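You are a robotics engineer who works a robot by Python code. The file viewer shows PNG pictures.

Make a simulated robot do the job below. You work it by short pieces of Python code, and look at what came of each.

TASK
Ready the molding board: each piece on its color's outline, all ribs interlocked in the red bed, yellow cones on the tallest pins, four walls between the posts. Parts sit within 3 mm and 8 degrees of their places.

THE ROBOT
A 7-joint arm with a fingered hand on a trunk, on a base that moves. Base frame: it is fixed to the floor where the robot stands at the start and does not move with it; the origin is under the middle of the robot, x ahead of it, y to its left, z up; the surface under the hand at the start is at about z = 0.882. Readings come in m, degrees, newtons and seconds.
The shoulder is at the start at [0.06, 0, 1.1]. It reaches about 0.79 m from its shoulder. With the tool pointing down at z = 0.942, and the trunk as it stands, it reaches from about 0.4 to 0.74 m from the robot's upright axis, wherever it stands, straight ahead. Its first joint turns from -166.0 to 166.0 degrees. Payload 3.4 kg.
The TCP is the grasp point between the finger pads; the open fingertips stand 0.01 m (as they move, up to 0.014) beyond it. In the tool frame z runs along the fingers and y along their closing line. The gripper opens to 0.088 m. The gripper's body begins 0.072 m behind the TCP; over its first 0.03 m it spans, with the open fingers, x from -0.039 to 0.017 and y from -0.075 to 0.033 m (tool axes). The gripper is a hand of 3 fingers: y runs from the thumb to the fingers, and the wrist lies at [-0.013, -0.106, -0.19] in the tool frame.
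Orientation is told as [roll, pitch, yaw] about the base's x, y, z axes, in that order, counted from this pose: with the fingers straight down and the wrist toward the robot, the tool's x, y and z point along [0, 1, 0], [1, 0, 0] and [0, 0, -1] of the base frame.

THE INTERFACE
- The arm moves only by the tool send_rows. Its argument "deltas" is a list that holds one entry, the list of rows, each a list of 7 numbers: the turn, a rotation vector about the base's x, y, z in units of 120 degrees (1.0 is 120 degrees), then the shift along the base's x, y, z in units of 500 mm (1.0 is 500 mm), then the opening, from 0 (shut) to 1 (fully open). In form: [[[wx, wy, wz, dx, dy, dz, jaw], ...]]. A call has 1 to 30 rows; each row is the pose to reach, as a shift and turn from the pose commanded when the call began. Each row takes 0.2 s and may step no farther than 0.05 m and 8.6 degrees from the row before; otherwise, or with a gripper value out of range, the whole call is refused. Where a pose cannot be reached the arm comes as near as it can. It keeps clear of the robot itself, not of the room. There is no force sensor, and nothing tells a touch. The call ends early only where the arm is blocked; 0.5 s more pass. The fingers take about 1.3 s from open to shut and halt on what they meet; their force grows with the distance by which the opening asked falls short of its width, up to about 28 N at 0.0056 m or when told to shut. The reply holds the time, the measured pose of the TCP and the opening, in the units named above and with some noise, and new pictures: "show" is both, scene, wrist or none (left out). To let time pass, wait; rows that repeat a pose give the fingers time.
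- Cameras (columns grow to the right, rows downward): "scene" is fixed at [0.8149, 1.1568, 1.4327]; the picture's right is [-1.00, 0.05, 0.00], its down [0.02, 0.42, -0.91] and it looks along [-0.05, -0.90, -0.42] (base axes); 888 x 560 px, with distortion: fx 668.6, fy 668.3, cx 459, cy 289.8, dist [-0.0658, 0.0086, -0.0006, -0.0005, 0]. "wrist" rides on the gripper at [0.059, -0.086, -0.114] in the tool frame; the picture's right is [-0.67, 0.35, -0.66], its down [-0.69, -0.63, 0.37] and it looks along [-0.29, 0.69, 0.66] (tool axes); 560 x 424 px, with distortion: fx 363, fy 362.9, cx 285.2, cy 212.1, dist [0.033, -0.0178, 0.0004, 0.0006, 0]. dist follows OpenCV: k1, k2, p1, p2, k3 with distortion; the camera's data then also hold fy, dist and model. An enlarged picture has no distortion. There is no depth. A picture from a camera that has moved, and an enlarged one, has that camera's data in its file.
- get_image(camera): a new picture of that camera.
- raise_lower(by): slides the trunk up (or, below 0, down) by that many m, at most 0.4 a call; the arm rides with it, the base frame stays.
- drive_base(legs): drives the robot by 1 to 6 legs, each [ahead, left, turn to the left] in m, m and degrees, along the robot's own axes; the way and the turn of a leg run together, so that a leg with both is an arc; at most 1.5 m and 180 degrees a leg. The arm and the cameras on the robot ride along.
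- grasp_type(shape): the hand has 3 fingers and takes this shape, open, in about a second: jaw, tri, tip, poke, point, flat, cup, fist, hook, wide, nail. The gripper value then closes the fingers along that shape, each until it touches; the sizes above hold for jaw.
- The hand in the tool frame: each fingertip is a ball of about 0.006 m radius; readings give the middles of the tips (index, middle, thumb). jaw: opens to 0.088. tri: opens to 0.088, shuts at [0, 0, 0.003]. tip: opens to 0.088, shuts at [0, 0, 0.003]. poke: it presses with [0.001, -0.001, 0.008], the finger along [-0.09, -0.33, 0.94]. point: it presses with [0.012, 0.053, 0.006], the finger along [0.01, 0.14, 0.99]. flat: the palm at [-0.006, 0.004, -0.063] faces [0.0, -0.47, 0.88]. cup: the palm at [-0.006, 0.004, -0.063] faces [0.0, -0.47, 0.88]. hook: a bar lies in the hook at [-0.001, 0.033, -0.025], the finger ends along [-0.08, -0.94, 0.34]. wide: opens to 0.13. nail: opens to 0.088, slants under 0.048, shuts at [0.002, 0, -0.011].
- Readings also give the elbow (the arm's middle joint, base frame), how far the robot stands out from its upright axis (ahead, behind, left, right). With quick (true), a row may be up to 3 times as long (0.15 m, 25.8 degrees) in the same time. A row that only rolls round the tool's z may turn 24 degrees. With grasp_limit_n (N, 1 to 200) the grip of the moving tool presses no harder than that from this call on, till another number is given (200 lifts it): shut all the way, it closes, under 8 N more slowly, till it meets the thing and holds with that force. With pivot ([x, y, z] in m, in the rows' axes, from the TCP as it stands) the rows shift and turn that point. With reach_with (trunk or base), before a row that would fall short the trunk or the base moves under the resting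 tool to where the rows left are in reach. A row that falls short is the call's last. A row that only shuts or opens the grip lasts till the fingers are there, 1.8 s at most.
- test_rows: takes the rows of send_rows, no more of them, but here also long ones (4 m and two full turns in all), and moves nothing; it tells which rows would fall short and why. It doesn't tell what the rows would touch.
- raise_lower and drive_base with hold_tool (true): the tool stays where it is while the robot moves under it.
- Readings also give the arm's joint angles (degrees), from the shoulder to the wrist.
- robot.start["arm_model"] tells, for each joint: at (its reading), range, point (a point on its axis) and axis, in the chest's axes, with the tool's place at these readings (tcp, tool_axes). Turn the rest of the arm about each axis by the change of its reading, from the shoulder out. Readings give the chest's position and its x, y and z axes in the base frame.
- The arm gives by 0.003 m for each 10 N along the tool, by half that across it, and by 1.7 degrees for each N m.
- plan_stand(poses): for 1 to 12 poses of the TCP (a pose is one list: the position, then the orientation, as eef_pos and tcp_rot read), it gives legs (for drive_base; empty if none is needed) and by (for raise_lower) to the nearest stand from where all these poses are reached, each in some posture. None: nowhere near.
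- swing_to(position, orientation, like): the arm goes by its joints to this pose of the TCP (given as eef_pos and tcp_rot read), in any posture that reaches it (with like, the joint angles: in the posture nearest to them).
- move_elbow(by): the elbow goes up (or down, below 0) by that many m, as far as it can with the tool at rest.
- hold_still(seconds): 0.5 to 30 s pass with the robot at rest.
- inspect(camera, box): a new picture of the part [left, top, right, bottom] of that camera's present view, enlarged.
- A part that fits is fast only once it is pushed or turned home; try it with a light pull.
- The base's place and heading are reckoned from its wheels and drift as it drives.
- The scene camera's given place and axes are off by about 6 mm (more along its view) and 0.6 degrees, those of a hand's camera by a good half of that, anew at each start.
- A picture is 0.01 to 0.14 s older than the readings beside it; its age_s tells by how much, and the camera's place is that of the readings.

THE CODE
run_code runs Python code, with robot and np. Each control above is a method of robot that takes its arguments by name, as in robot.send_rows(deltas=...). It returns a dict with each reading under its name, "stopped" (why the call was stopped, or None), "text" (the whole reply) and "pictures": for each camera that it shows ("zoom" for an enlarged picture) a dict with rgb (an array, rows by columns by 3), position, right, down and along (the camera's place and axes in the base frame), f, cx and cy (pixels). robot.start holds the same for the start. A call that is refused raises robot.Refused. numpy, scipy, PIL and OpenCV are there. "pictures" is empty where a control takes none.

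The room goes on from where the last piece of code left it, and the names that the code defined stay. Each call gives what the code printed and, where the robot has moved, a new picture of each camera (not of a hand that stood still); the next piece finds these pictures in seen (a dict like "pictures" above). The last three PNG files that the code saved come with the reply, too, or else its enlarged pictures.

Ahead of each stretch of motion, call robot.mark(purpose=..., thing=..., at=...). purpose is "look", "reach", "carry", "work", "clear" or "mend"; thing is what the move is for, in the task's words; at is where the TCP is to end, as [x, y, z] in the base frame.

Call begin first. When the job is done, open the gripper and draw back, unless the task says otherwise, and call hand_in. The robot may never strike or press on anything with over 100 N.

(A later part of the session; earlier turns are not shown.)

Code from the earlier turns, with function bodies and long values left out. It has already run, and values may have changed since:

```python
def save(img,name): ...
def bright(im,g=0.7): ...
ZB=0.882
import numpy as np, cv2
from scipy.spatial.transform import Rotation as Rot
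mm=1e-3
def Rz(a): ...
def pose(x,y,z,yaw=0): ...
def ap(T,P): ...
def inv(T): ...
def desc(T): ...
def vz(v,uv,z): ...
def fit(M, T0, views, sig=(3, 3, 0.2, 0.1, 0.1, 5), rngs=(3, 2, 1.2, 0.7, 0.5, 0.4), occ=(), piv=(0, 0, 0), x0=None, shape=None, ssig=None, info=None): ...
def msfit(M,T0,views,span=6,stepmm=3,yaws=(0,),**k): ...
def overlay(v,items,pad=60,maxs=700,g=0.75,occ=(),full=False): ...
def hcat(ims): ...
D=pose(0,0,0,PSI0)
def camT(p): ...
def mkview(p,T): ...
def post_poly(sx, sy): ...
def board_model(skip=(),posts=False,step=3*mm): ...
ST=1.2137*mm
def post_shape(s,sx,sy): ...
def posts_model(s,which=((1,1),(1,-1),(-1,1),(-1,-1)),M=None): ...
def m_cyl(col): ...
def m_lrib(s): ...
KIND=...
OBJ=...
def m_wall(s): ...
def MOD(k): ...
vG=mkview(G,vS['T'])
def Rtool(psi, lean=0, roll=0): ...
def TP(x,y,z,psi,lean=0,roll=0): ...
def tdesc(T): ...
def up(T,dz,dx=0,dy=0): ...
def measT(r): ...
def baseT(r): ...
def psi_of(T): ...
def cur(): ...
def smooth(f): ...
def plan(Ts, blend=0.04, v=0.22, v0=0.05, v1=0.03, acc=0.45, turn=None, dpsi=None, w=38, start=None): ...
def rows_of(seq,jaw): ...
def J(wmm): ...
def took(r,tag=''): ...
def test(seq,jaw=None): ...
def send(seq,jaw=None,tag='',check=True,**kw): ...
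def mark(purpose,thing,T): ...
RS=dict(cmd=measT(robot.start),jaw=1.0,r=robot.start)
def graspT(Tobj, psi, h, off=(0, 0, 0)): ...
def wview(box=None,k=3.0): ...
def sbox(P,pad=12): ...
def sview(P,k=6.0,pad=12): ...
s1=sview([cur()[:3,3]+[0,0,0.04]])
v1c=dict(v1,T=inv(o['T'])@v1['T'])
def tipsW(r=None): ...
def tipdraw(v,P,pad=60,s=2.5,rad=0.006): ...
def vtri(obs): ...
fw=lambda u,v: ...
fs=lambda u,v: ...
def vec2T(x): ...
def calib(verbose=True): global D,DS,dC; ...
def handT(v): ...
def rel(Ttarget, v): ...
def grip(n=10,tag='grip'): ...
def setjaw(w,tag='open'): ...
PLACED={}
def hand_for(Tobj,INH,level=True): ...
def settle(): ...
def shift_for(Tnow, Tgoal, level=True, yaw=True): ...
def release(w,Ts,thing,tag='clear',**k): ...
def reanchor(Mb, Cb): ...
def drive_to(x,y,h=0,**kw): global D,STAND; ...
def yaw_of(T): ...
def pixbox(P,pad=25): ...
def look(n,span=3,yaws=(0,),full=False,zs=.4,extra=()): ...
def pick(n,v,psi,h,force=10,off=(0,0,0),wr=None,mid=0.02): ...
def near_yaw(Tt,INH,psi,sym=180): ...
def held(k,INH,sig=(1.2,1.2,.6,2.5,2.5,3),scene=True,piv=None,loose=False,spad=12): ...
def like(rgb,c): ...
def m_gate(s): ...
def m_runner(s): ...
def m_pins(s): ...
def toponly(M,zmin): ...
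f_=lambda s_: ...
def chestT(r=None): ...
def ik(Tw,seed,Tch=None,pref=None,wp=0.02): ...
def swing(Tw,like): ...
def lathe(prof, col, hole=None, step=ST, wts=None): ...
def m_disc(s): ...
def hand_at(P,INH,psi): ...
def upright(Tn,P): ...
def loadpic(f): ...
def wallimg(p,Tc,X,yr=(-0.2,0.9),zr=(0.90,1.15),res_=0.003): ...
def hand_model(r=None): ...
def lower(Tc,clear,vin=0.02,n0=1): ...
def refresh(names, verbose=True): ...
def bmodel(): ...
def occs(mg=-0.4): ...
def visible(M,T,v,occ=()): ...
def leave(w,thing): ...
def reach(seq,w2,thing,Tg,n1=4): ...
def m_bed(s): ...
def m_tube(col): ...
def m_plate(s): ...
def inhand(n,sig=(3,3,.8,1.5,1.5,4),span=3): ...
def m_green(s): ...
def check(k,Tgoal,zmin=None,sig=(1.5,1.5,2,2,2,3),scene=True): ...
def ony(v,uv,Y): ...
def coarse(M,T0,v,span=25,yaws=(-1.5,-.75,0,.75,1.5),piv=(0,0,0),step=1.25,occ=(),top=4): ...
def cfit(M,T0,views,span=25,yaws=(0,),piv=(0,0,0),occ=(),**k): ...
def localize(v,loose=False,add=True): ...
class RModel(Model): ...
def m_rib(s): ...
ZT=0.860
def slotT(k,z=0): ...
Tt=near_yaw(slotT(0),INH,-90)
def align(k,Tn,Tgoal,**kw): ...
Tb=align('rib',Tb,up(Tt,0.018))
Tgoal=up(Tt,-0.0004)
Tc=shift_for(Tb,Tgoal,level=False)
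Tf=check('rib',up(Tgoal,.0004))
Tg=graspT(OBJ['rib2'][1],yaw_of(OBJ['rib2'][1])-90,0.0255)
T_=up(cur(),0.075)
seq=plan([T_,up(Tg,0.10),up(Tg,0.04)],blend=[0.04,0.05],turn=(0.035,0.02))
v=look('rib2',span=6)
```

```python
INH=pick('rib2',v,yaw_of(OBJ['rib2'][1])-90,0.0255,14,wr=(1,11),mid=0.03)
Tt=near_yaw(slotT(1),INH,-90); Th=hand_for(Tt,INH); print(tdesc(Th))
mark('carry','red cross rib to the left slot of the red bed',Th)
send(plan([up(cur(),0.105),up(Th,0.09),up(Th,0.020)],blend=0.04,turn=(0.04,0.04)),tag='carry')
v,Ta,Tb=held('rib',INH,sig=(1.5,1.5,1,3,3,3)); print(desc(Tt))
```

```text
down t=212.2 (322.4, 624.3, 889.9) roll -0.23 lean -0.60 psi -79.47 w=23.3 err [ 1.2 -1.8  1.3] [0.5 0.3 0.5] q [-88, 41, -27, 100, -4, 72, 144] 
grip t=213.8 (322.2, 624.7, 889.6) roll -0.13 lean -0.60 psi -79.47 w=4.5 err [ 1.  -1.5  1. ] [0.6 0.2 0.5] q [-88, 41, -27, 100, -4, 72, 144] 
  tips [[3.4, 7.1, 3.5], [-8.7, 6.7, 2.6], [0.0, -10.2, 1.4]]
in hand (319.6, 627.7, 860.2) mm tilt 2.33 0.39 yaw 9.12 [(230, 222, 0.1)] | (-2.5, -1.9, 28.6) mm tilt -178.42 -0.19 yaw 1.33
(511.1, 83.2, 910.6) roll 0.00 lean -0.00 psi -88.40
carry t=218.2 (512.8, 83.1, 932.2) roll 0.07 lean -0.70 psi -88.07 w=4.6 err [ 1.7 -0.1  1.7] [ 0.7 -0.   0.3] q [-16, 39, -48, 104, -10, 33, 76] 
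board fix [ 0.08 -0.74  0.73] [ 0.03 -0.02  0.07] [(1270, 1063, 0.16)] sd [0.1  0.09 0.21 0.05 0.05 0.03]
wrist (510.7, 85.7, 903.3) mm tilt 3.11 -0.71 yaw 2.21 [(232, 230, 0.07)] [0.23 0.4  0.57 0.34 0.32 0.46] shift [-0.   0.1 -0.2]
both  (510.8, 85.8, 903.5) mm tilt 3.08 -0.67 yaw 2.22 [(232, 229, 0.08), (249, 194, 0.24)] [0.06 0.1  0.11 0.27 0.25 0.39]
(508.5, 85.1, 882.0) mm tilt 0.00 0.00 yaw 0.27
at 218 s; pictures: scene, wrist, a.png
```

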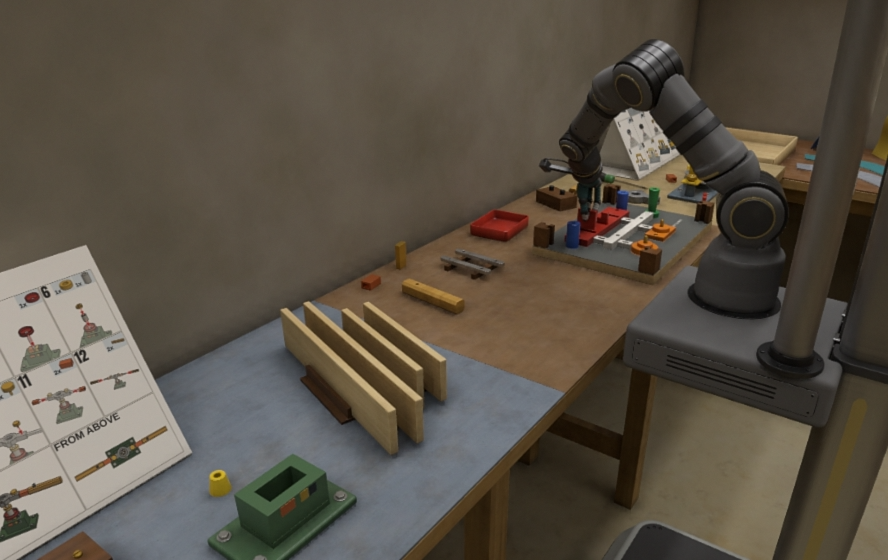

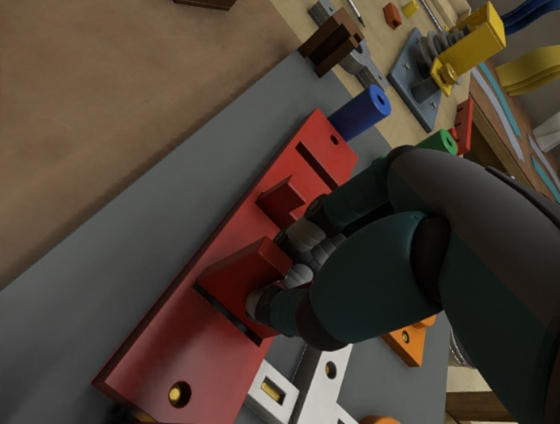

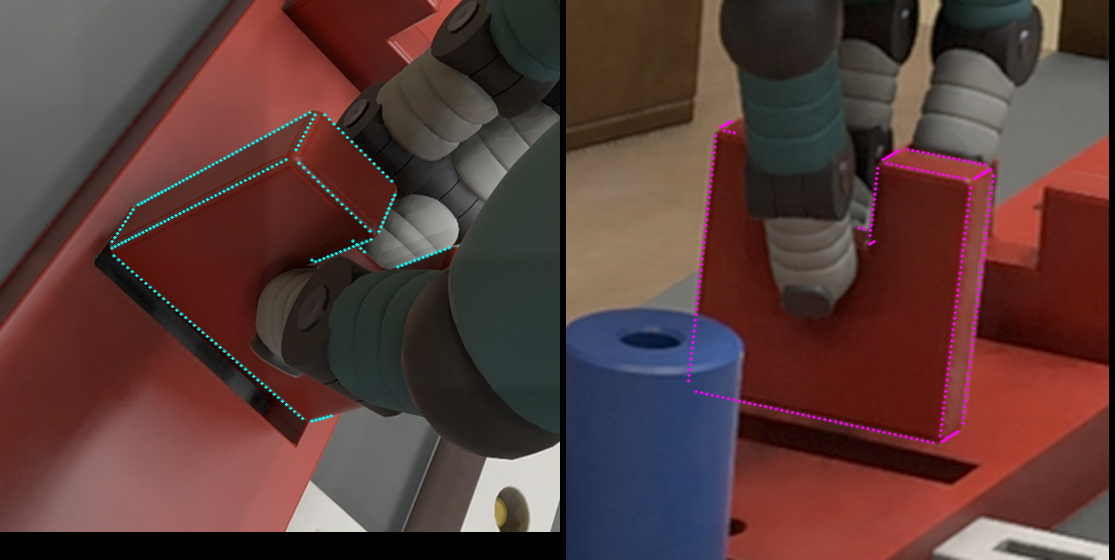

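```python
Tb=align('rib',Tb,up(Tt,0.018))
assert np.abs(Tb[:2,3]-Tt[:2,3]).max()<0.0012
Tgoal=up(Tt,-0.0005)
lower(shift_for(Tb,Tgoal,level=False),min(0.0174,Tb[2,3]-Tgoal[2,3]),vin=0.016,n0=1)
Tf=check('rib',up(Tgoal,.0005))
```

```text
align t=220.1 (509.3, 84.2, 927.9) roll -0.93 lean 2.50 psi -90.06 w=4.1 err [0.3 0.4 0.7] [0.6 0.3 0.3] q [-20, 42, -50, 104, -12, 33, 81] 
board fix [ 0.46 -0.36 -0.09] [ 0.04 -0.07 -0.03] [(1351, 1144, 0.16)] sd [0.09 0.08 0.18 0.04 0.05 0.02]
wrist (508.4, 85.4, 899.0) mm tilt 0.18 0.18 yaw 1.85 [(235, 228, 0.09)] [0.26 0.45 0.57 0.33 0.37 0.47] shift [ 0.1 -0.1 -0.2]
both  (508.5, 85.5, 899.1) mm tilt 0.20 0.13 yaw 1.96 [(235, 230, 0.09), (243, 155, 0.27)] [0.07 0.1  0.11 0.26 0.25 0.39]
off [-0.01  0.48 -0.86] [0.2  0.13 1.69]
lower t=221.9 (510.1, 83.6, 911.8) roll -0.83 lean 2.50 psi -92.06 w=3.7 err [1.2 0.3 2.2] [ 0.8  0.3 -0. ] q [-19, 45, -49, 103, -10, 33, 83] 
board fix [0.99 0.11 0.15] [ 0.12 -0.08  0.01] [(1291, 1105, 0.16)] sd [0.09 0.1  0.17 0.04 0.05 0.02]
check (508.3, 85.1, 882.1) mm tilt 0.34 0.40 yaw -0.58 [(149, 145, 0.1), (144, 105, 0.2)] [0.34 0.54 0.12 0.83 0.47 0.65]
at 222 s; pictures: scene, wrist, a.png
```

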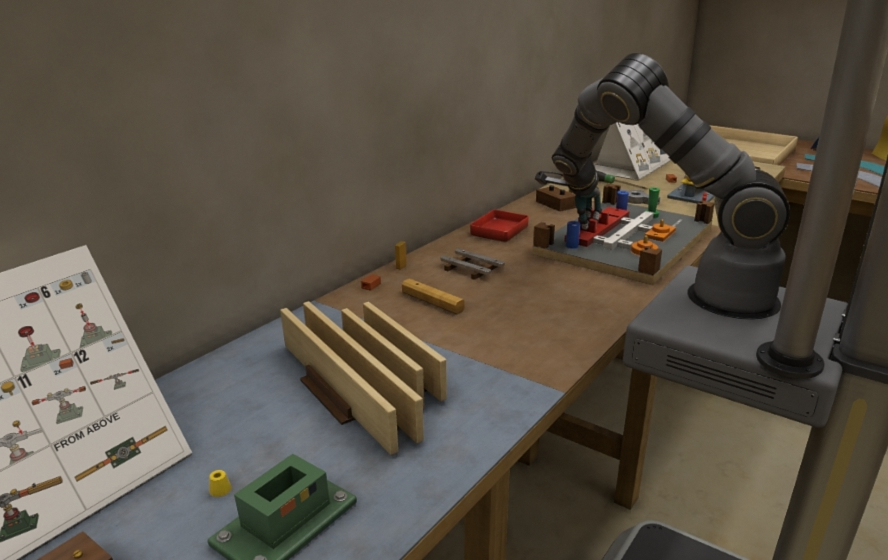

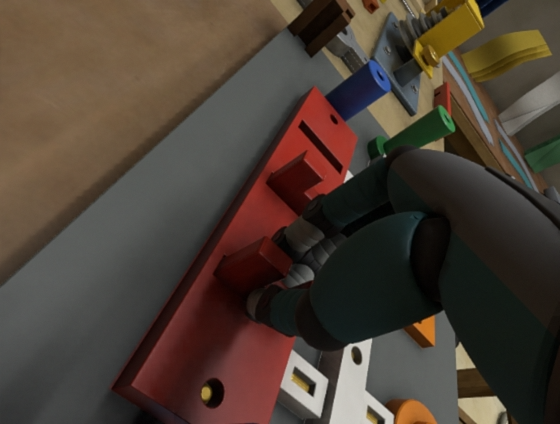

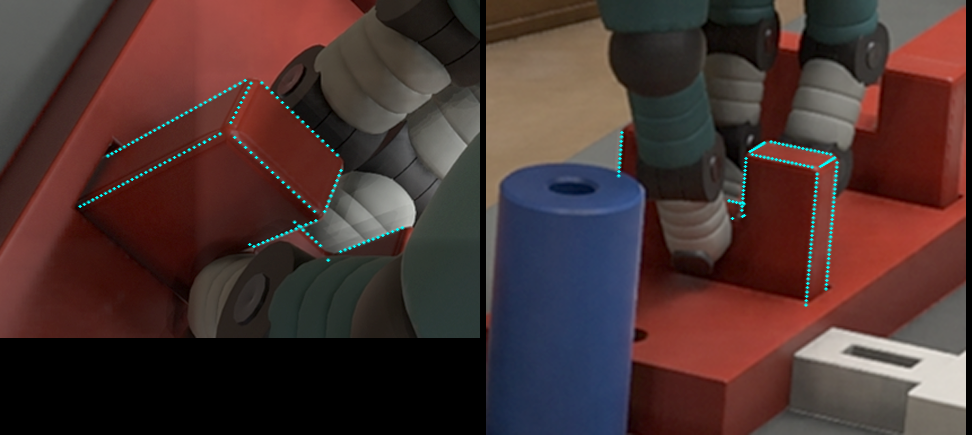

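```python
PLACED['ribL']=('rib',pose(Tf[0,3],Tf[1,3],ZB,yaw_of(Tf)))
vR=wview([330,0,520,170],k=5); vR['T']=RS['v']['T']
save(bright(vR['rgb']),'a.png'); print(vR['rgb'].shape)
```

```text
(840, 943, 3)
at 222 s; pictures: a.png
```

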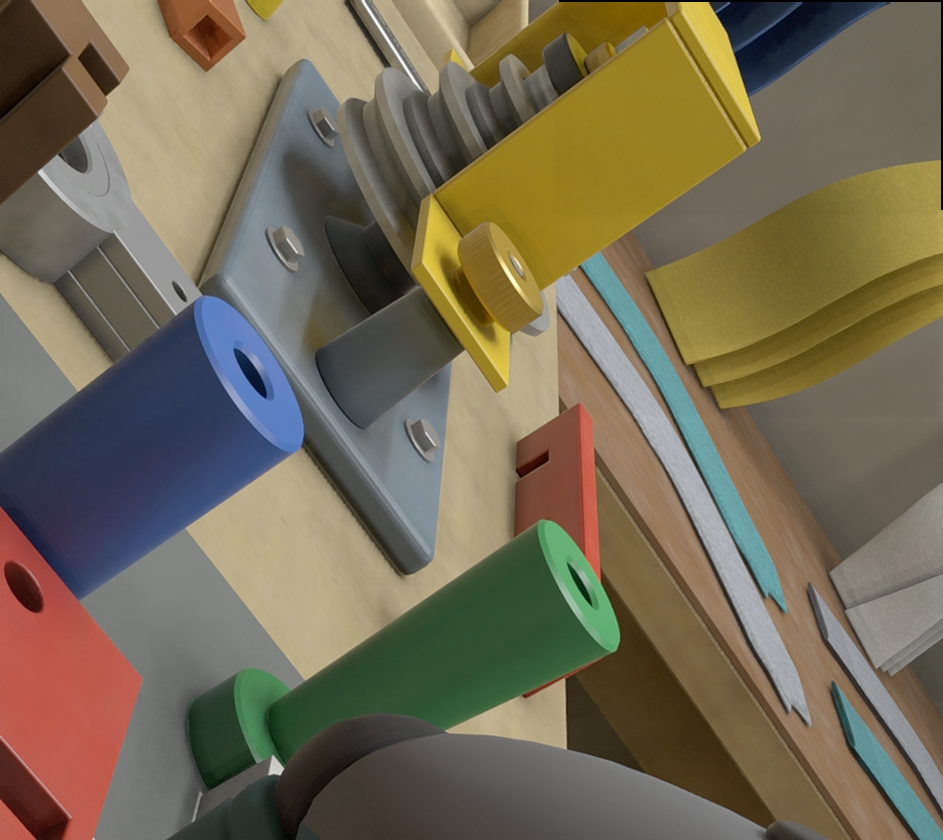

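```python
print('bracket near top corners',vtri([(vR,(680,5)),(s1,(271,108))]),vtri([(vR,(760,139)),(s1,(365,117))]))
print('base corner',vz(vR,[(408,574),(205,290)],ZT))
for uv in [(352,58),(440,68)]: print('far top',vz(s1,uv,0.985))
o=cfit(MOD('rib'),OBJ['rib3'][1],[v1c],span=15,yaws=(-12,-6,0,6,12,18,24),sig=(8,8,.2,.01,.01,15)); print('rib3',desc(o['T']),o['stats']); OBJ['rib3'][1]=o['T']
def m_lrib(s):
    L,t,H,sp,nw,nz,rho=s;M=RModel('red',ST*1.2);M.rho=rho;p=[(-L/2,0)]
    for k in (-1,0,1): p+=[(k*sp-nw/2,0),(k*sp-nw/2,nz),(k*sp+nw/2,nz),(k*sp+nw/2,0)]
    M.prism(p+[(L/2,0),(L/2,H),(-L/2,H)],-t/2,t/2,axes=(1,2,0),skip0=False);M.solid((-t/2,-L/2,nz),(t/2,L/2,H))
    e=[-L/2,-sp-nw/2,-sp+nw/2,-nw/2,nw/2,sp-nw/2,sp+nw/2,L/2]
    for i in range(4): M.solid((-t/2,e[2*i],0),(t/2,e[2*i+1],H))
    return M
KIND['lrib']=[m_lrib,np.array([200,9.7,28,65,11.3,14.3,1.3])*mm]
o2=cfit(MOD('lrib'),pose(.306,-.499,ZT,-.26),[vG],span=8,sig=(8,8,.1,.01,.01,2))
o2=fit(m_lrib,o2['T'],[vG],sig=(8,8,.1,.01,.01,2),shape=KIND['lrib'][1],ssig=np.array([2,.3,1,.01,.3,1,.1])*mm,rngs=(1.2,.8,.5,.4)); print('lrib',desc(o2['T']),o2['shape']/mm,o2['stats']); OBJ['lrib'][1]=o2['T']
save(hcat([overlay(v1c,[(MOD('rib'),o['T'],(0,255,255))],maxs=400),overlay(vG,[(m_lrib(o2['shape']),o2['T'],(0,255,255))],pad=20,maxs=400)]),'a.png')
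Tch=pose(.045,-.165,1.0985)
for n,T in dict(rib3=TP(.363,-.321,.889,20),rib3up=TP(.363,-.321,.99,20),ribt=TP(.509,-.045,.911,90),ribt2=TP(.509,-.045,.911,-90),lrib=TP(.305,-.47,.885,0),lribt=TP(.509,.05,.92,0),cone=TP(.508,-.662,.875,-100),coneup=TP(.508,-.662,1.04,-100),conet=TP(.375,-.03,.915,0),conet2=TP(.375,-.03,.915,-90)).items():
    q,e=ik(T,[0,45,0,90,0,20,0],Tch,wp=0.1); print(n,np.round(q),round(e,2))
```

```text
bracket near top corners (array([ 0.446 , -0.4384,  0.9887]), [[-1.4, 1.9], [-0.2, -1.1]]) (array([ 0.402 , -0.4384,  0.9896]), [[1.4, -1.8], [0.1, 1.1]])
base corner [[ 0.3679 -0.3783  0.86  ]
 [ 0.4748 -0.3847  0.86  ]]
far top [ 0.4493 -0.5772  0.985 ]
far top [ 0.4071 -0.5803  0.985 ]
rib3 (362.0, -320.8, 860.6) mm tilt 0.00 0.00 yaw -76.05 [(257, 167, 0.04)]
lrib (305.6, -498.2, 860.0) mm tilt 0.00 -0.00 yaw -0.26 [199.4549   9.881   27.8147  65.      11.2955  14.1761   1.2893] [(538, 473, 0.07)]
rib3 [  40.   14.  -11.  141.   75.   39. -137.] 0.02
rib3up [  14.   -8.  -37.  138.   45.   45. -103.] 0.01
ribt [ 42.  50.  56. 102.  -4.  44. -86.] 0.01
ribt2 [-58.  46. -38.  91.  -7.  67. 120.] 0.01
lrib [  68.   25.   -6.  124.   67.   42. -129.] 0.02
lribt [-77.  32. -48. 117.   3.  10.  37.] 0.01
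cone [ 34.  77. -31.  35.  -3.  52.  65.] 0.03
coneup [ 41.  70. -21.  14. -10.  75.  56.] 2.06
conet [-17.   1.  20. 147. -78.  23. 109.] 14.01
conet2 [-55.  23. -13. 119. -24.  67. 147.] 0.01
at 222 s; pictures: a.png
```

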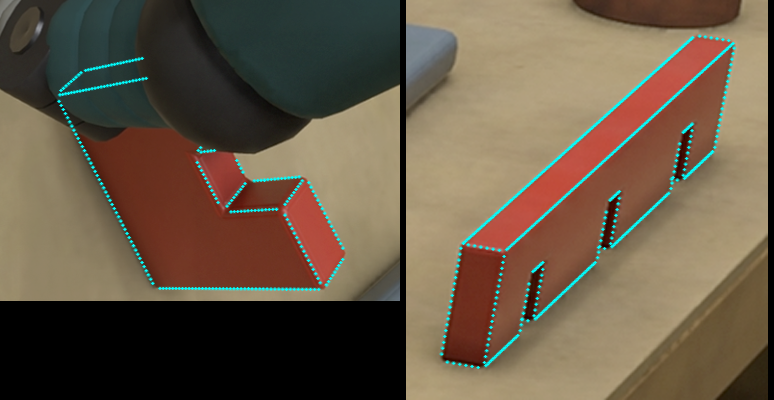

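```python
KIND['lrib'][1]=np.array([199.8,9.75,27.9,65,11.3,14.15,1.3])*mm
T_=up(cur(),0.12); T_[:3,:3]=Rtool(-75)
release(23,[T_],'red cross rib',v0=0.04,v1=0.08,turn=(0.035,0))
Tg=graspT(OBJ['rib3'][1],yaw_of(OBJ['rib3'][1])+90,0.0255)
mark('reach','red cross rib',Tg)
drive_to(0.042,-0.17)
seq=plan([up(Tg,0.13,0.02,0.0),up(Tg,0.042)],blend=0.06,turn=(0,0.04)); print(test(seq+plan([Tg],start=seq[-1])))
save(np.zeros((8,8,3),np.uint8),'a.png')
```

```text
clear t=224.4 (509.9, 83.2, 1031.7) roll -0.13 lean -0.60 psi -74.85 w=23.0 err [ 0.9 -0.1  2.1] [0.6 0.3 0.1] q [-20, 21, -52, 105, -17, 38, 60] 
drive t=227.5 (488.8, -427.6, 1032.0) roll -0.13 lean -0.40 psi -75.55 w=23.0 err [-1.1  0.2  0.2] [ 0.4  0.2 -0.1] q [-20, 21, -52, 105, -17, 38, 60] 
  base (36.6, -166.8, 0.5) mm tilt -0.00 0.03 yaw -0.55
True
at 228 s; pictures: scene, wrist, a.png
```

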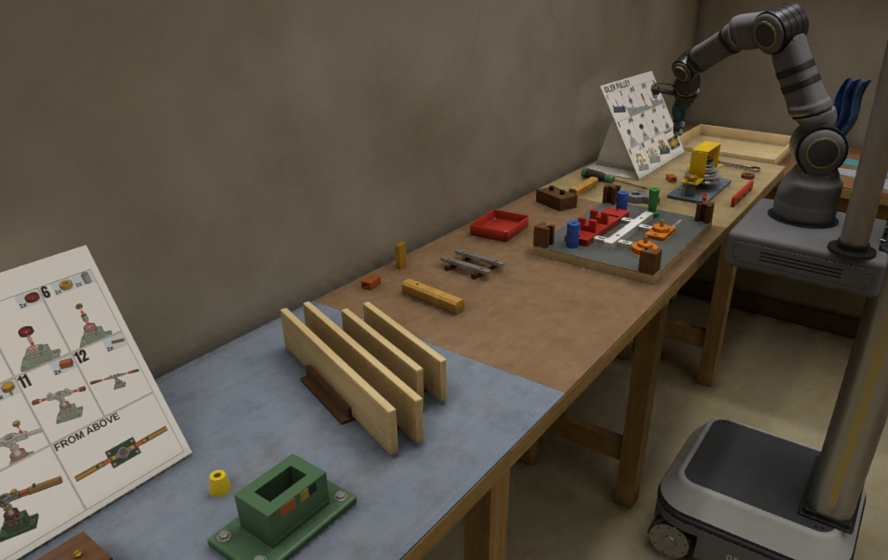

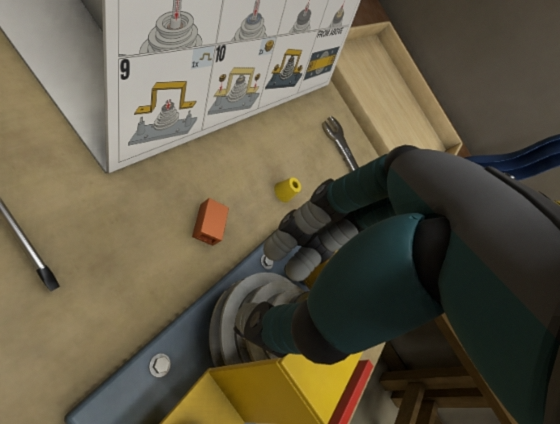

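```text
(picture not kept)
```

```python
vC=wview([190,120,380,300],k=3); 
o=cfit(MOD('cone'),pose(.508,-.662,ZT),[vC],span=25,sig=(20,20,.3,.01,.01,.001)); print('cone2',desc(o['T']),o['stats']); cone2_rel=inv(D)@o['T']
send(seq,J(23),tag='hover'); settle()
v=wview(); localize(v,loose=True); print('base',desc(D@baseT(RS['r'])))
OBJ['cone2']=['cone',pose(*(D@cone2_rel)[:3,3])]; print(desc(OBJ['cone2'][1]))
o=cfit(MOD('rib'),OBJ['rib3'][1],[v],span=10,yaws=(-4,0,4),sig=(8,8,.3,.05,.05,8)); print('rib3',desc(o['T']),o['stats']); OBJ['rib3'][1]=o['T']
save(overlay(v,[(MOD('rib'),o['T'],(0,255,255))],pad=90,maxs=500),'a.png')
```

```text
cone2 (504.9, -668.0, 860.0) mm tilt -0.00 0.00 yaw 0.00 [(192, 101, 0.24)]
hover t=231.1 (360.2, -319.2, 931.4) roll -0.20 lean -0.23 psi 13.85 w=23.0 err [-2.  -0.   0.3] [-0.2  0.2 -0.1] q [-46, -52, -89, 144, -50, 25, -23] 
board fix [ 2.95  0.18 -0.57] [-0.09  0.01  0.34] [(207, 197, 0.16)] sd [0.24 0.47 0.75 0.11 0.12 0.09]
base (38.6, -168.3, 0.5) mm tilt 0.00 0.02 yaw -0.21
(510.0, -667.0, 860.0) mm tilt 0.00 0.00 yaw 0.00
rib3 (362.4, -320.8, 860.5) mm tilt 0.00 0.00 yaw -75.74 [(276, 243, 0.08)]
at 231 s; pictures: scene, wrist, a.png
```

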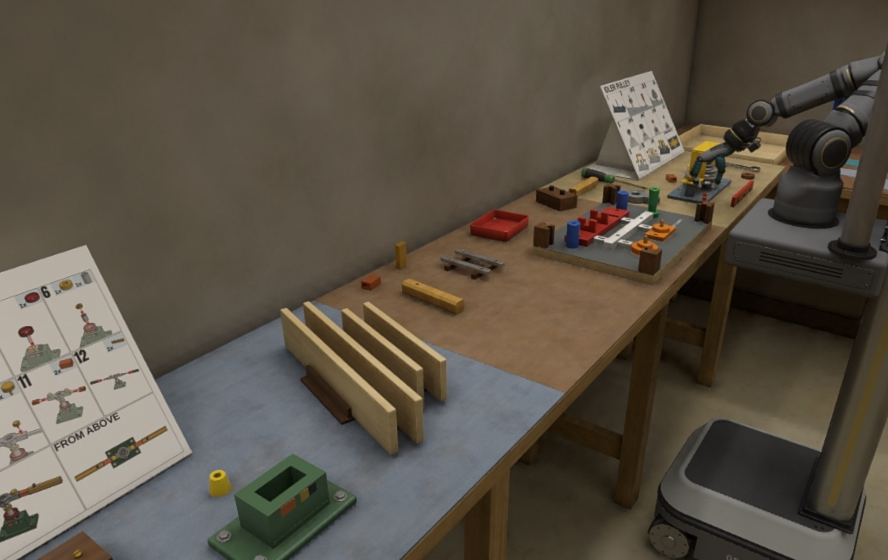

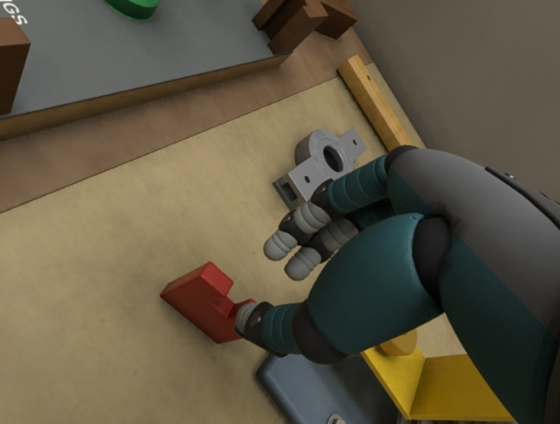

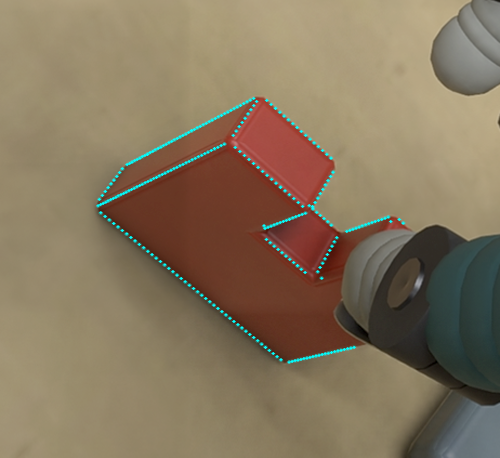

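```python
refresh(['bed','ribL','ribM'])
INH=pick('rib3',v,yaw_of(OBJ['rib3'][1])+90,0.0255,14,wr=(1,11),mid=0.03)
Tt=near_yaw(slotT(-1),INH,90); Th=hand_for(Tt,INH); print(tdesc(Th))
mark('carry','red cross rib to the right slot of the red bed',Th)
send(plan([up(cur(),0.122),up(Th,0.10),up(Th,0.021)],blend=0.04,turn=(0.05,0.05)),tag='carry')
v,Ta,Tb=held('rib',INH,sig=(1.5,1.5,1,3,3,3)); print(desc(Tt))
```

```text
bed (508.8, 19.8, 882.4) mm tilt 0.02 -0.10 yaw 0.29 [(330, 324, 0.09)]
  ribL (508.6, 84.8, 882.0) mm tilt 0.00 0.00 yaw 0.05 [(131, 102, 0.14)]
  ribM (508.8, 20.0, 882.0) mm tilt 0.00 -0.00 yaw -0.33 [(132, 87, 0.2)]
down t=232.4 (361.6, -319.0, 889.5) roll -0.19 lean -0.22 psi 14.19 w=23.0 err [-4.  -0.8 -0.1] [-0.2  0.2 -0.2] q [-54, -50, -102, 144, -57, 16, -20] 
grip t=234.0 (361.5, -319.0, 889.5) roll -0.19 lean -0.22 psi 14.09 w=7.1 err [-4.1 -0.7 -0.1] [-0.2  0.2 -0.3] q [-54, -50, -102, 144, -57, 16, -20] 
  tips [[5.6, 8.0, 3.2], [-8.7, 8.4, 2.9], [-0.3, -9.2, 2.3]]
in hand (363.8, -321.8, 860.6) mm tilt -1.26 -0.80 yaw -76.52 [(233, 180, 0.11)] | (-2.9, 0.6, 28.2) mm tilt 178.94 0.65 yaw -179.36
(506.2, -45.8, 910.2) roll 0.00 lean -0.00 psi 90.93
carry t=237.5 (505.3, -46.5, 931.4) roll -0.08 lean -0.40 psi 90.99 w=7.2 err [-1.  -0.6  0.1] [-0.4 -0.1  0.1] q [-128, -70, -100, 101, -40, 54, -60] 
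board fix [-0.41 -0.6  -0.56] [-0.04  0.09  0.08] [(2278, 1994, 0.16)] sd [0.07 0.08 0.15 0.04 0.05 0.02]
wrist (507.8, -47.6, 903.5) mm tilt -3.05 -0.68 yaw 0.05 [(231, 225, 0.09)] [0.25 0.45 0.58 0.4  0.34 0.52] shift [ 0.3 -0.3 -0. ]
both  (507.4, -48.1, 904.3) mm tilt -2.60 -1.07 yaw 0.08 [(235, 223, 0.13), (217, 158, 0.16)] [0.06 0.09 0.07 0.31 0.22 0.4 ]
(509.1, -45.2, 882.0) mm tilt 0.00 0.00 yaw 0.29
at 238 s; pictures: scene, wrist, a.png
```

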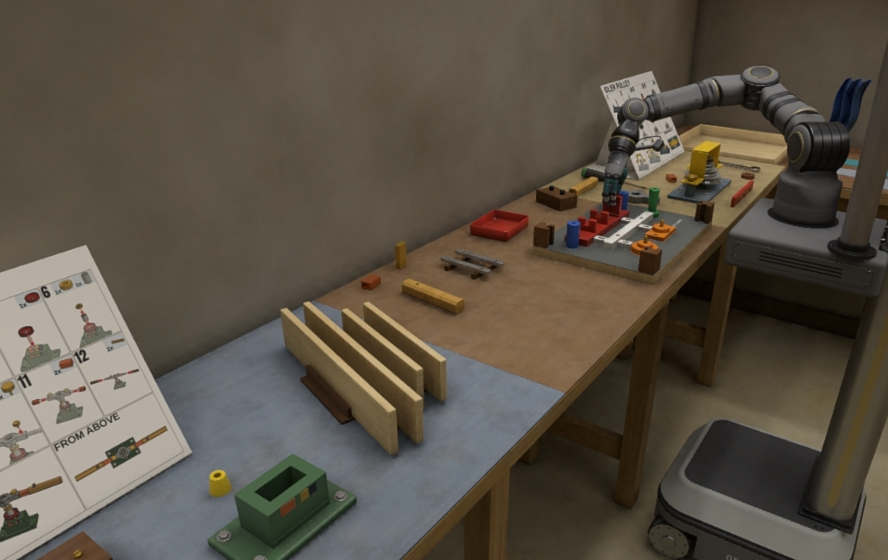

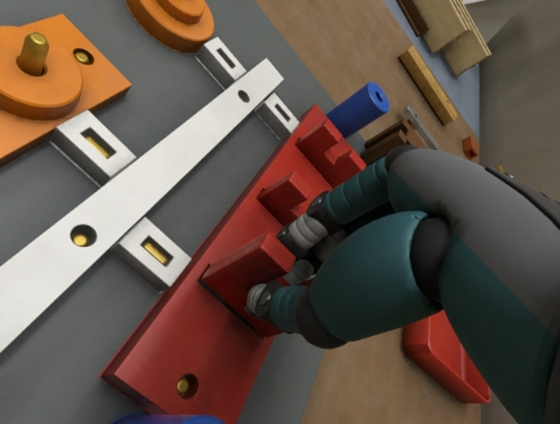

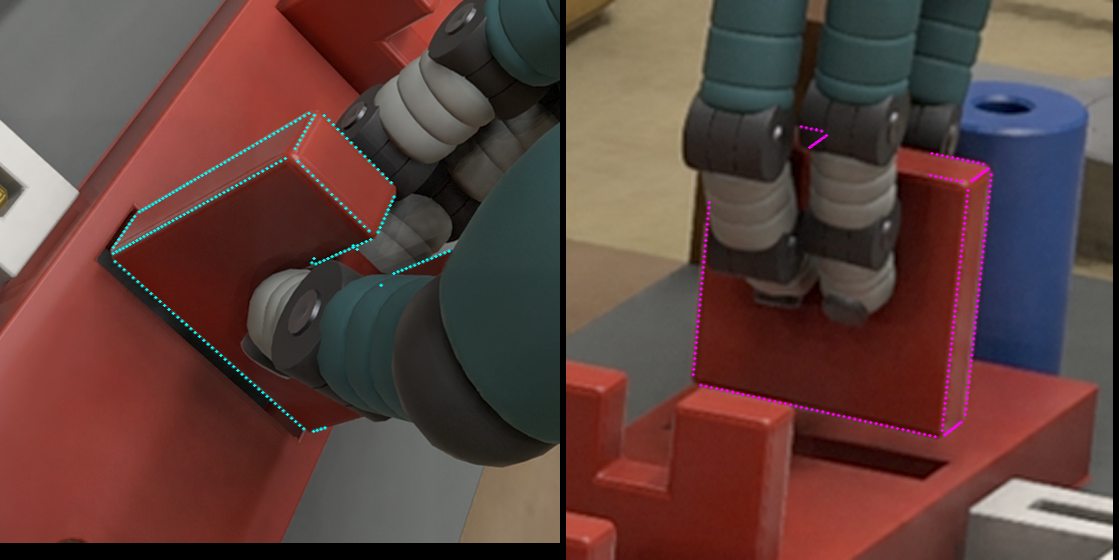

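```python
Tb=align('rib',Tb,up(Tt,0.0185))
assert np.abs(Tb[:2,3]-Tt[:2,3]).max()<0.0012
Tgoal=up(Tt,-0.0005)
lower(shift_for(Tb,Tgoal,level=False),min(0.0176,Tb[2,3]-Tgoal[2,3]),vin=0.016,n0=1)
Tf=check('rib',up(Tgoal,.0005))
```

```text
align t=238.6 (505.9, -45.1, 925.9) roll 0.83 lean 2.00 psi 91.03 w=7.2 err [-2.3 -0.5 -1.5] [-0.6 -0.2 -0.2] q [-129, -70, -102, 100, -36, 53, -64] 
board fix [-0.53  0.15 -0.31] [0.06 0.03 0.03] [(2241, 1989, 0.16)] sd [0.08 0.08 0.14 0.04 0.06 0.02]
wrist (508.5, -45.5, 899.6) mm tilt -0.35 -0.17 yaw -0.08 [(236, 220, 0.1)] [0.25 0.49 0.59 0.4  0.35 0.5 ] shift [-0.  -0.1  0.2]
both  (508.6, -45.3, 899.5) mm tilt -0.45 -0.18 yaw 0.01 [(235, 219, 0.1), (199, 100, 0.26)] [0.06 0.11 0.11 0.33 0.26 0.48]
off [-0.56 -0.12 -1.03] [-0.45 -0.18 -0.28]
lower t=240.3 (508.4, -45.3, 909.8) roll 1.13 lean 2.40 psi 91.56 w=7.3 err [-0.3 -0.8  0.3] [-0.7 -0.1  0.1] q [-130, -70, -106, 99, -32, 51, -68] 
board fix [-0.1   0.37  0.1 ] [ 0.07 -0.11 -0.08] [(2083, 1809, 0.17)] sd [0.05 0.08 0.13 0.04 0.05 0.02]
check (509.2, -45.3, 882.4) mm tilt 0.30 -0.47 yaw -0.22 [(149, 140, 0.12), (120, 57, 0.25)] [0.34 0.52 0.2  0.84 0.58 0.67]
at 240 s; pictures: scene, wrist, a.png
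```

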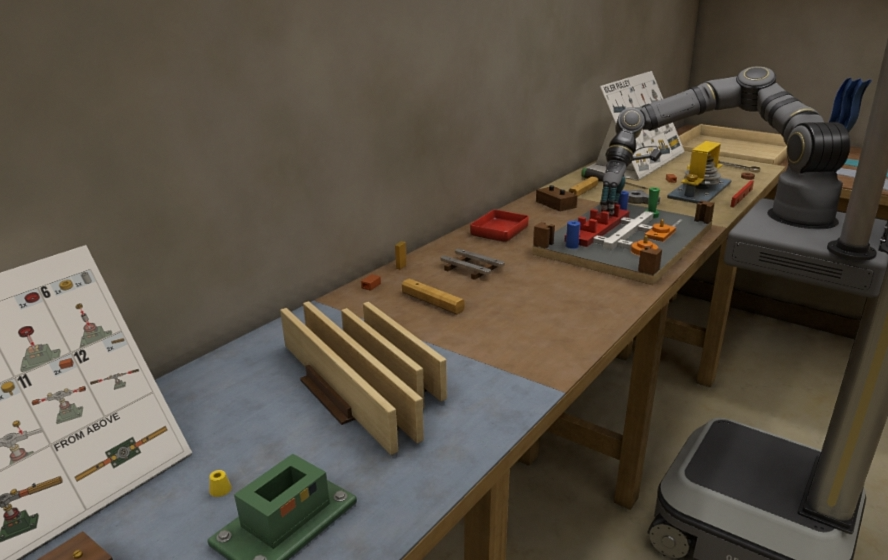

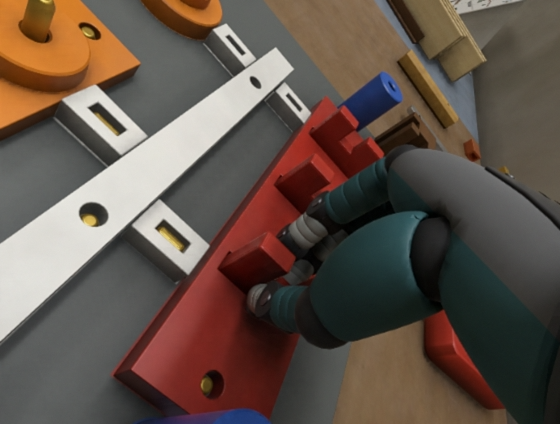

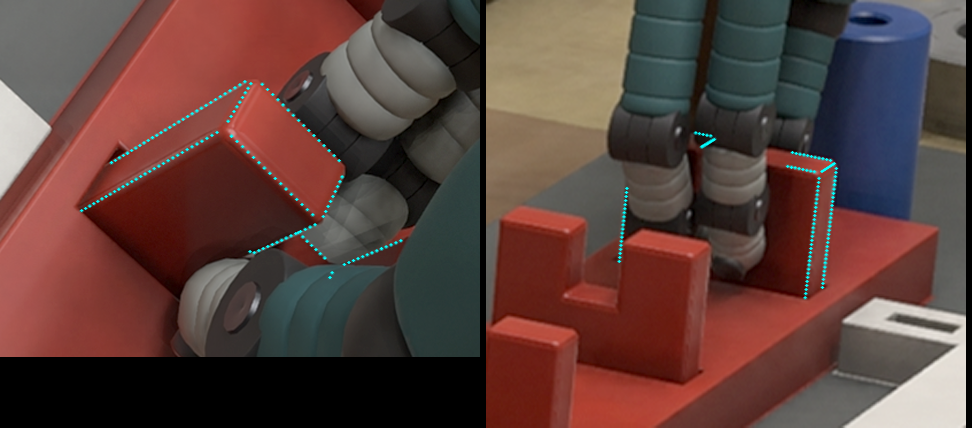

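```python
PLACED['ribR']=('rib',pose(Tf[0,3],Tf[1,3],ZB,yaw_of(Tf)))
LOFF=(0,0.026,0)
Tg=graspT(OBJ['lrib'][1],yaw_of(OBJ['lrib'][1]),0.018,LOFF)
T_=up(cur(),0.09); T_[:3,:3]=Rtool(psi_of(cur()))
seq=plan([T_,up(Tg,0.115),up(Tg,0.038)],blend=[0.04,0.05],turn=(0.045,0.04)); assert test(seq+plan([Tg],start=seq[-1]))
leave(23,'red cross rib')
reach(seq,23,'long red rib',Tg)
def look(n,span=8,yaws=(0,),full=False,zs=.6,extra=()):
    k,T=OBJ[n]; M=MOD(k); settle()
    v=wview(None if full else pixbox(ap(T,M.all(np.array([0,0,1.]))[:,:3]),40))
    v['occ']=[(hand_model(),handT(v),1*mm)]+list(extra)
    o=cfit(M,T,[v],span=span,yaws=yaws,sig=(10,10,zs,.1,.1,8 if k not in('blue','cone','disc','green') else .001))
    print(n,desc(o['T']),'moved',np.round((o['T'][:3,3]-T[:3,3])/mm,1),o['stats'],np.round(o['sd'],2)); OBJ[n][1]=o['T']
    save(overlay(v,[(M,o['T'],(0,255,255))],pad=90,maxs=1000 if full else 520,full=full),'a.png'); return v
v=look('lrib',span=10,yaws=(-1.5,0,1.5),full=True)
s=refresh(['bed','ribL','ribM','ribR'])
```

```text
open t=241.5 (508.5, -45.4, 909.8) roll 0.93 lean 2.40 psi 91.55 w=21.9 err [-0.1 -0.9  0.2] [-0.7 -0.3  0.1] q [-130, -70, -106, 99, -32, 51, -68] 
hover t=246.8 (305.5, -470.9, 919.7) roll 0.00 lean -0.53 psi -0.15 w=22.4 err [-0.8 -0.2  0.7] [0.  0.5 0.1] q [-45, -44, -109, 125, -13, 27, -63] 
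lrib (307.1, -497.7, 860.2) mm tilt -0.00 0.01 yaw -0.33 moved [1.4 0.5 0.2] [(373, 342, 0.09)] [0.18 0.12 0.32 0.1  0.1  0.07]
  bed (508.8, 19.8, 882.4) mm tilt 0.02 -0.10 yaw 0.27 [(257, 254, 0.08)]
  ribL (508.6, 84.7, 882.0) mm tilt 0.00 0.00 yaw 0.47 [(132, 95, 0.12)]
  ribM (508.9, 19.8, 882.0) mm tilt 0.00 0.00 yaw -0.11 [(132, 115, 0.19)]
  ribR (509.1, -45.6, 882.0) mm tilt 0.00 0.00 yaw 0.47 [(132, 73, 0.18)]
at 247 s; pictures: scene, wrist, a.png
```

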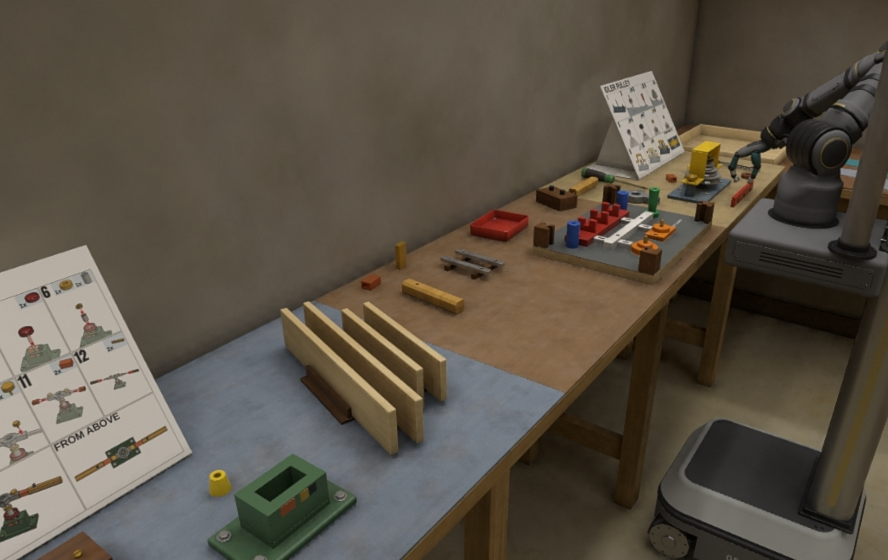

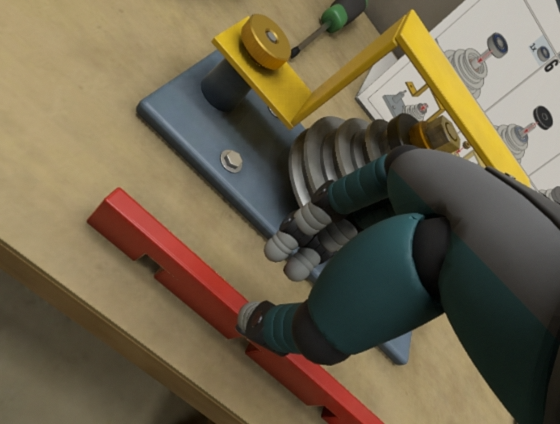

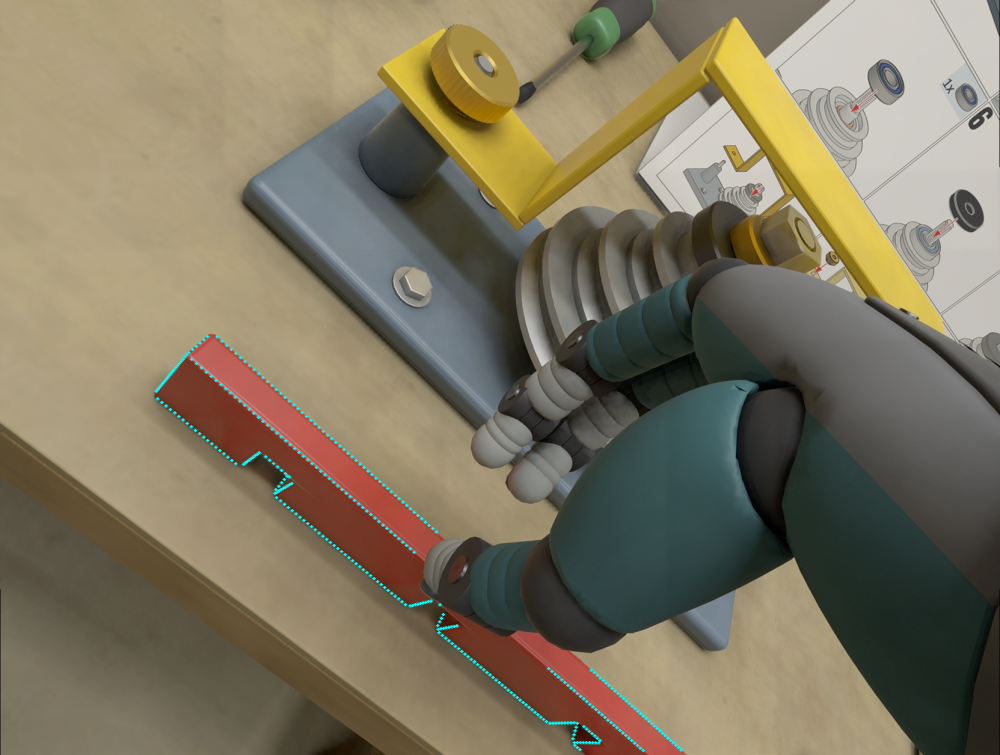

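```python
INH=pick('lrib',v,yaw_of(OBJ['lrib'][1]),0.018,24,off=LOFF,wr=(0,11),mid=0.024)
P_=np.array([PLACED[n][1][:2,3] for n in ('ribL','ribM','ribR')]); c_=P_.mean(0); yw=-np.degrees(np.arctan2(P_[0,0]-P_[2,0],P_[0,1]-P_[2,1])); print(c_,yw)
Tt=near_yaw(pose(c_[0],c_[1],ZB+.0159,yw),INH,0); Th=hand_for(Tt,INH); print(tdesc(Th))
mark('carry','long red rib into the notches of the cross ribs',Th)
seq=plan([up(cur(),0.15),TP(.46,-.21,1.035,0),up(Th,0.095),up(Th,0.034)],blend=[0.05,0.12,0.045],turn=(0.05,0.05),v=0.2); assert test(seq)
send(seq,tag='carry')
v,Ta,Tb=held('lrib',INH,sig=(2,2,2,4,3,3)); print(desc(Tt))
```

```text
down t=248.1 (306.8, -471.5, 880.8) roll 0.10 lean -0.33 psi -0.75 w=22.4 err [-1.1 -0.5  0.9] [ 0.1  0.3 -0.4] q [-51, -48, -117, 124, -17, 21, -64] 
grip t=249.7 (306.8, -471.4, 880.7) roll 0.10 lean -0.43 psi -0.75 w=4.9 err [-1.2 -0.4  0.8] [ 0.1  0.4 -0.4] q [-51, -48, -117, 124, -17, 21, -64] 
  tips [[6.5, 7.9, 3.0], [-9.7, 9.0, 3.4], [0.3, -7.9, 2.2]]
in hand (305.4, -498.8, 860.4) mm tilt 0.72 3.07 yaw 0.10 [(330, 288, 0.11)] | (-28.0, -0.9, 17.7) mm tilt -179.44 -2.56 yaw 89.27
[0.5089 0.0197] 0.24940300254249356
(510.0, 47.8, 915.6) roll 0.00 lean -0.00 psi -0.46
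carry t=255.2 (507.5, 46.4, 950.3) roll 0.00 lean -0.43 psi -0.75 w=4.8 err [-2.5 -1.3  0.7] [ 0.   0.4 -0.3] q [-24, 20, 12, 115, -62, 27, 86] 
board fix [-0.4   1.18  1.33] [-0.14 -0.05 -0.02] [(1285, 997, 0.14)] sd [0.1  0.07 0.12 0.04 0.11 0.02]
wrist (506.3, 18.9, 930.2) mm tilt 0.83 3.74 yaw -0.50 [(331, 319, 0.08)] [0.36 0.09 0.48 0.28 0.47 0.22] shift [ 0.4 -0.1 -0.5]
both  (506.2, 18.9, 930.2) mm tilt 0.75 3.80 yaw -0.59 [(331, 318, 0.08), (424, 387, 0.16)] [0.1  0.09 0.11 0.07 0.26 0.06]
(508.9, 19.7, 897.9) mm tilt 0.00 0.00 yaw 0.25
at 255 s; pictures: scene, wrist, a.png
```

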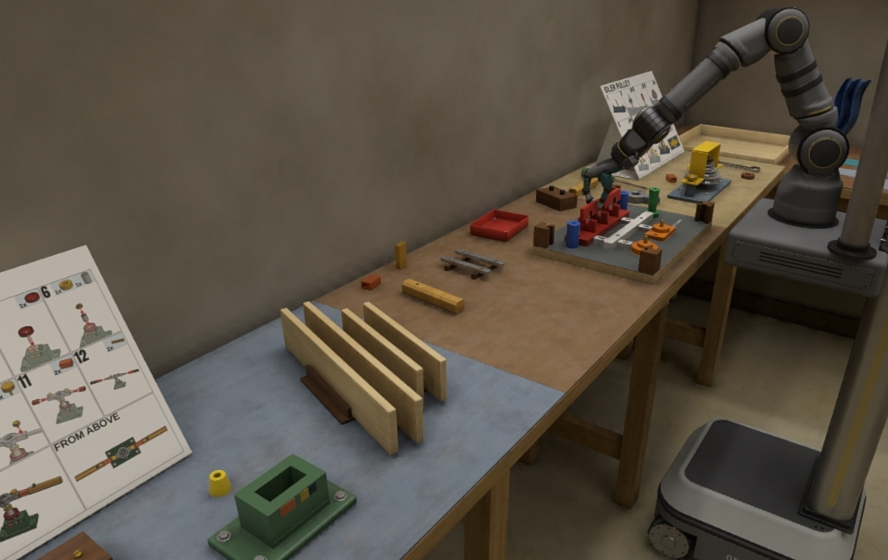

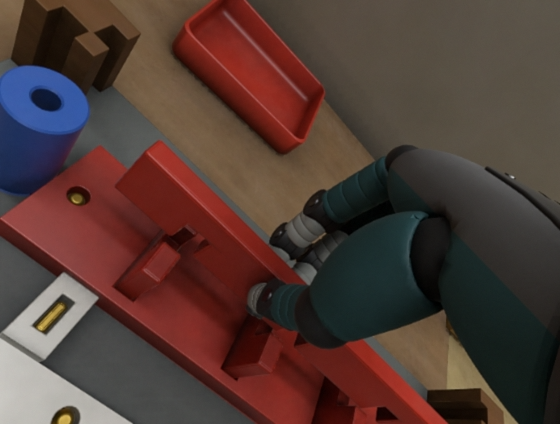

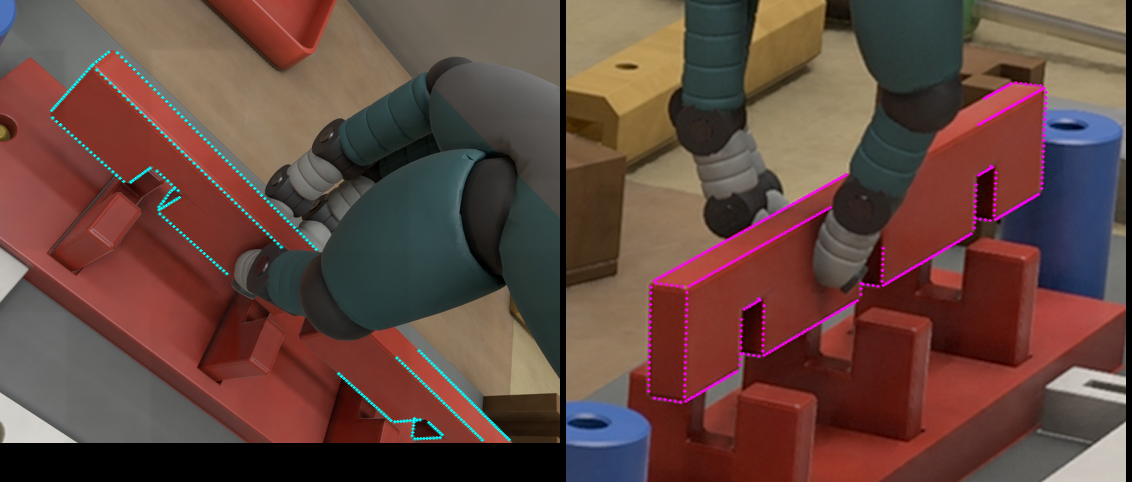

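```python
Tb=align('lrib',Tb,up(Tt,0.031))
for k in (-1,1): print((ap(Tb,(0,k*.065,0))-ap(Tt,(0,k*.065,0)))/mm)
```

```text
align t=256.1 (509.5, 47.8, 947.0) roll -0.90 lean 3.18 psi 0.29 w=4.8 err [-1.4 -1.3 -1.1] [-0.1  0.6 -0.2] q [-28, 20, 8, 117, -72, 26, 97] 
board fix [-1.1  -1.44  0.38] [ 0.02 -0.02 -0.12] [(1253, 964, 0.14)] sd [0.11 0.07 0.13 0.05 0.11 0.03]
wrist (509.5, 20.5, 929.4) mm tilt -0.13 0.11 yaw 0.24 [(334, 329, 0.06)] [0.34 0.09 0.4  0.24 0.4  0.21] shift [ 0.1 -0.1 -0.1]
both  (509.4, 20.5, 929.5) mm tilt -0.22 -0.06 yaw 0.15 [(332, 329, 0.08), (416, 381, 0.14)] [0.1  0.08 0.1  0.06 0.23 0.05]
off [0.54 0.76 0.64] [-0.22 -0.07 -0.1 ]
[ 0.4321  0.7568 31.8867]
[ 0.6488  0.7566 31.3906]
at 256 s; pictures: scene, wrist, a.png
```

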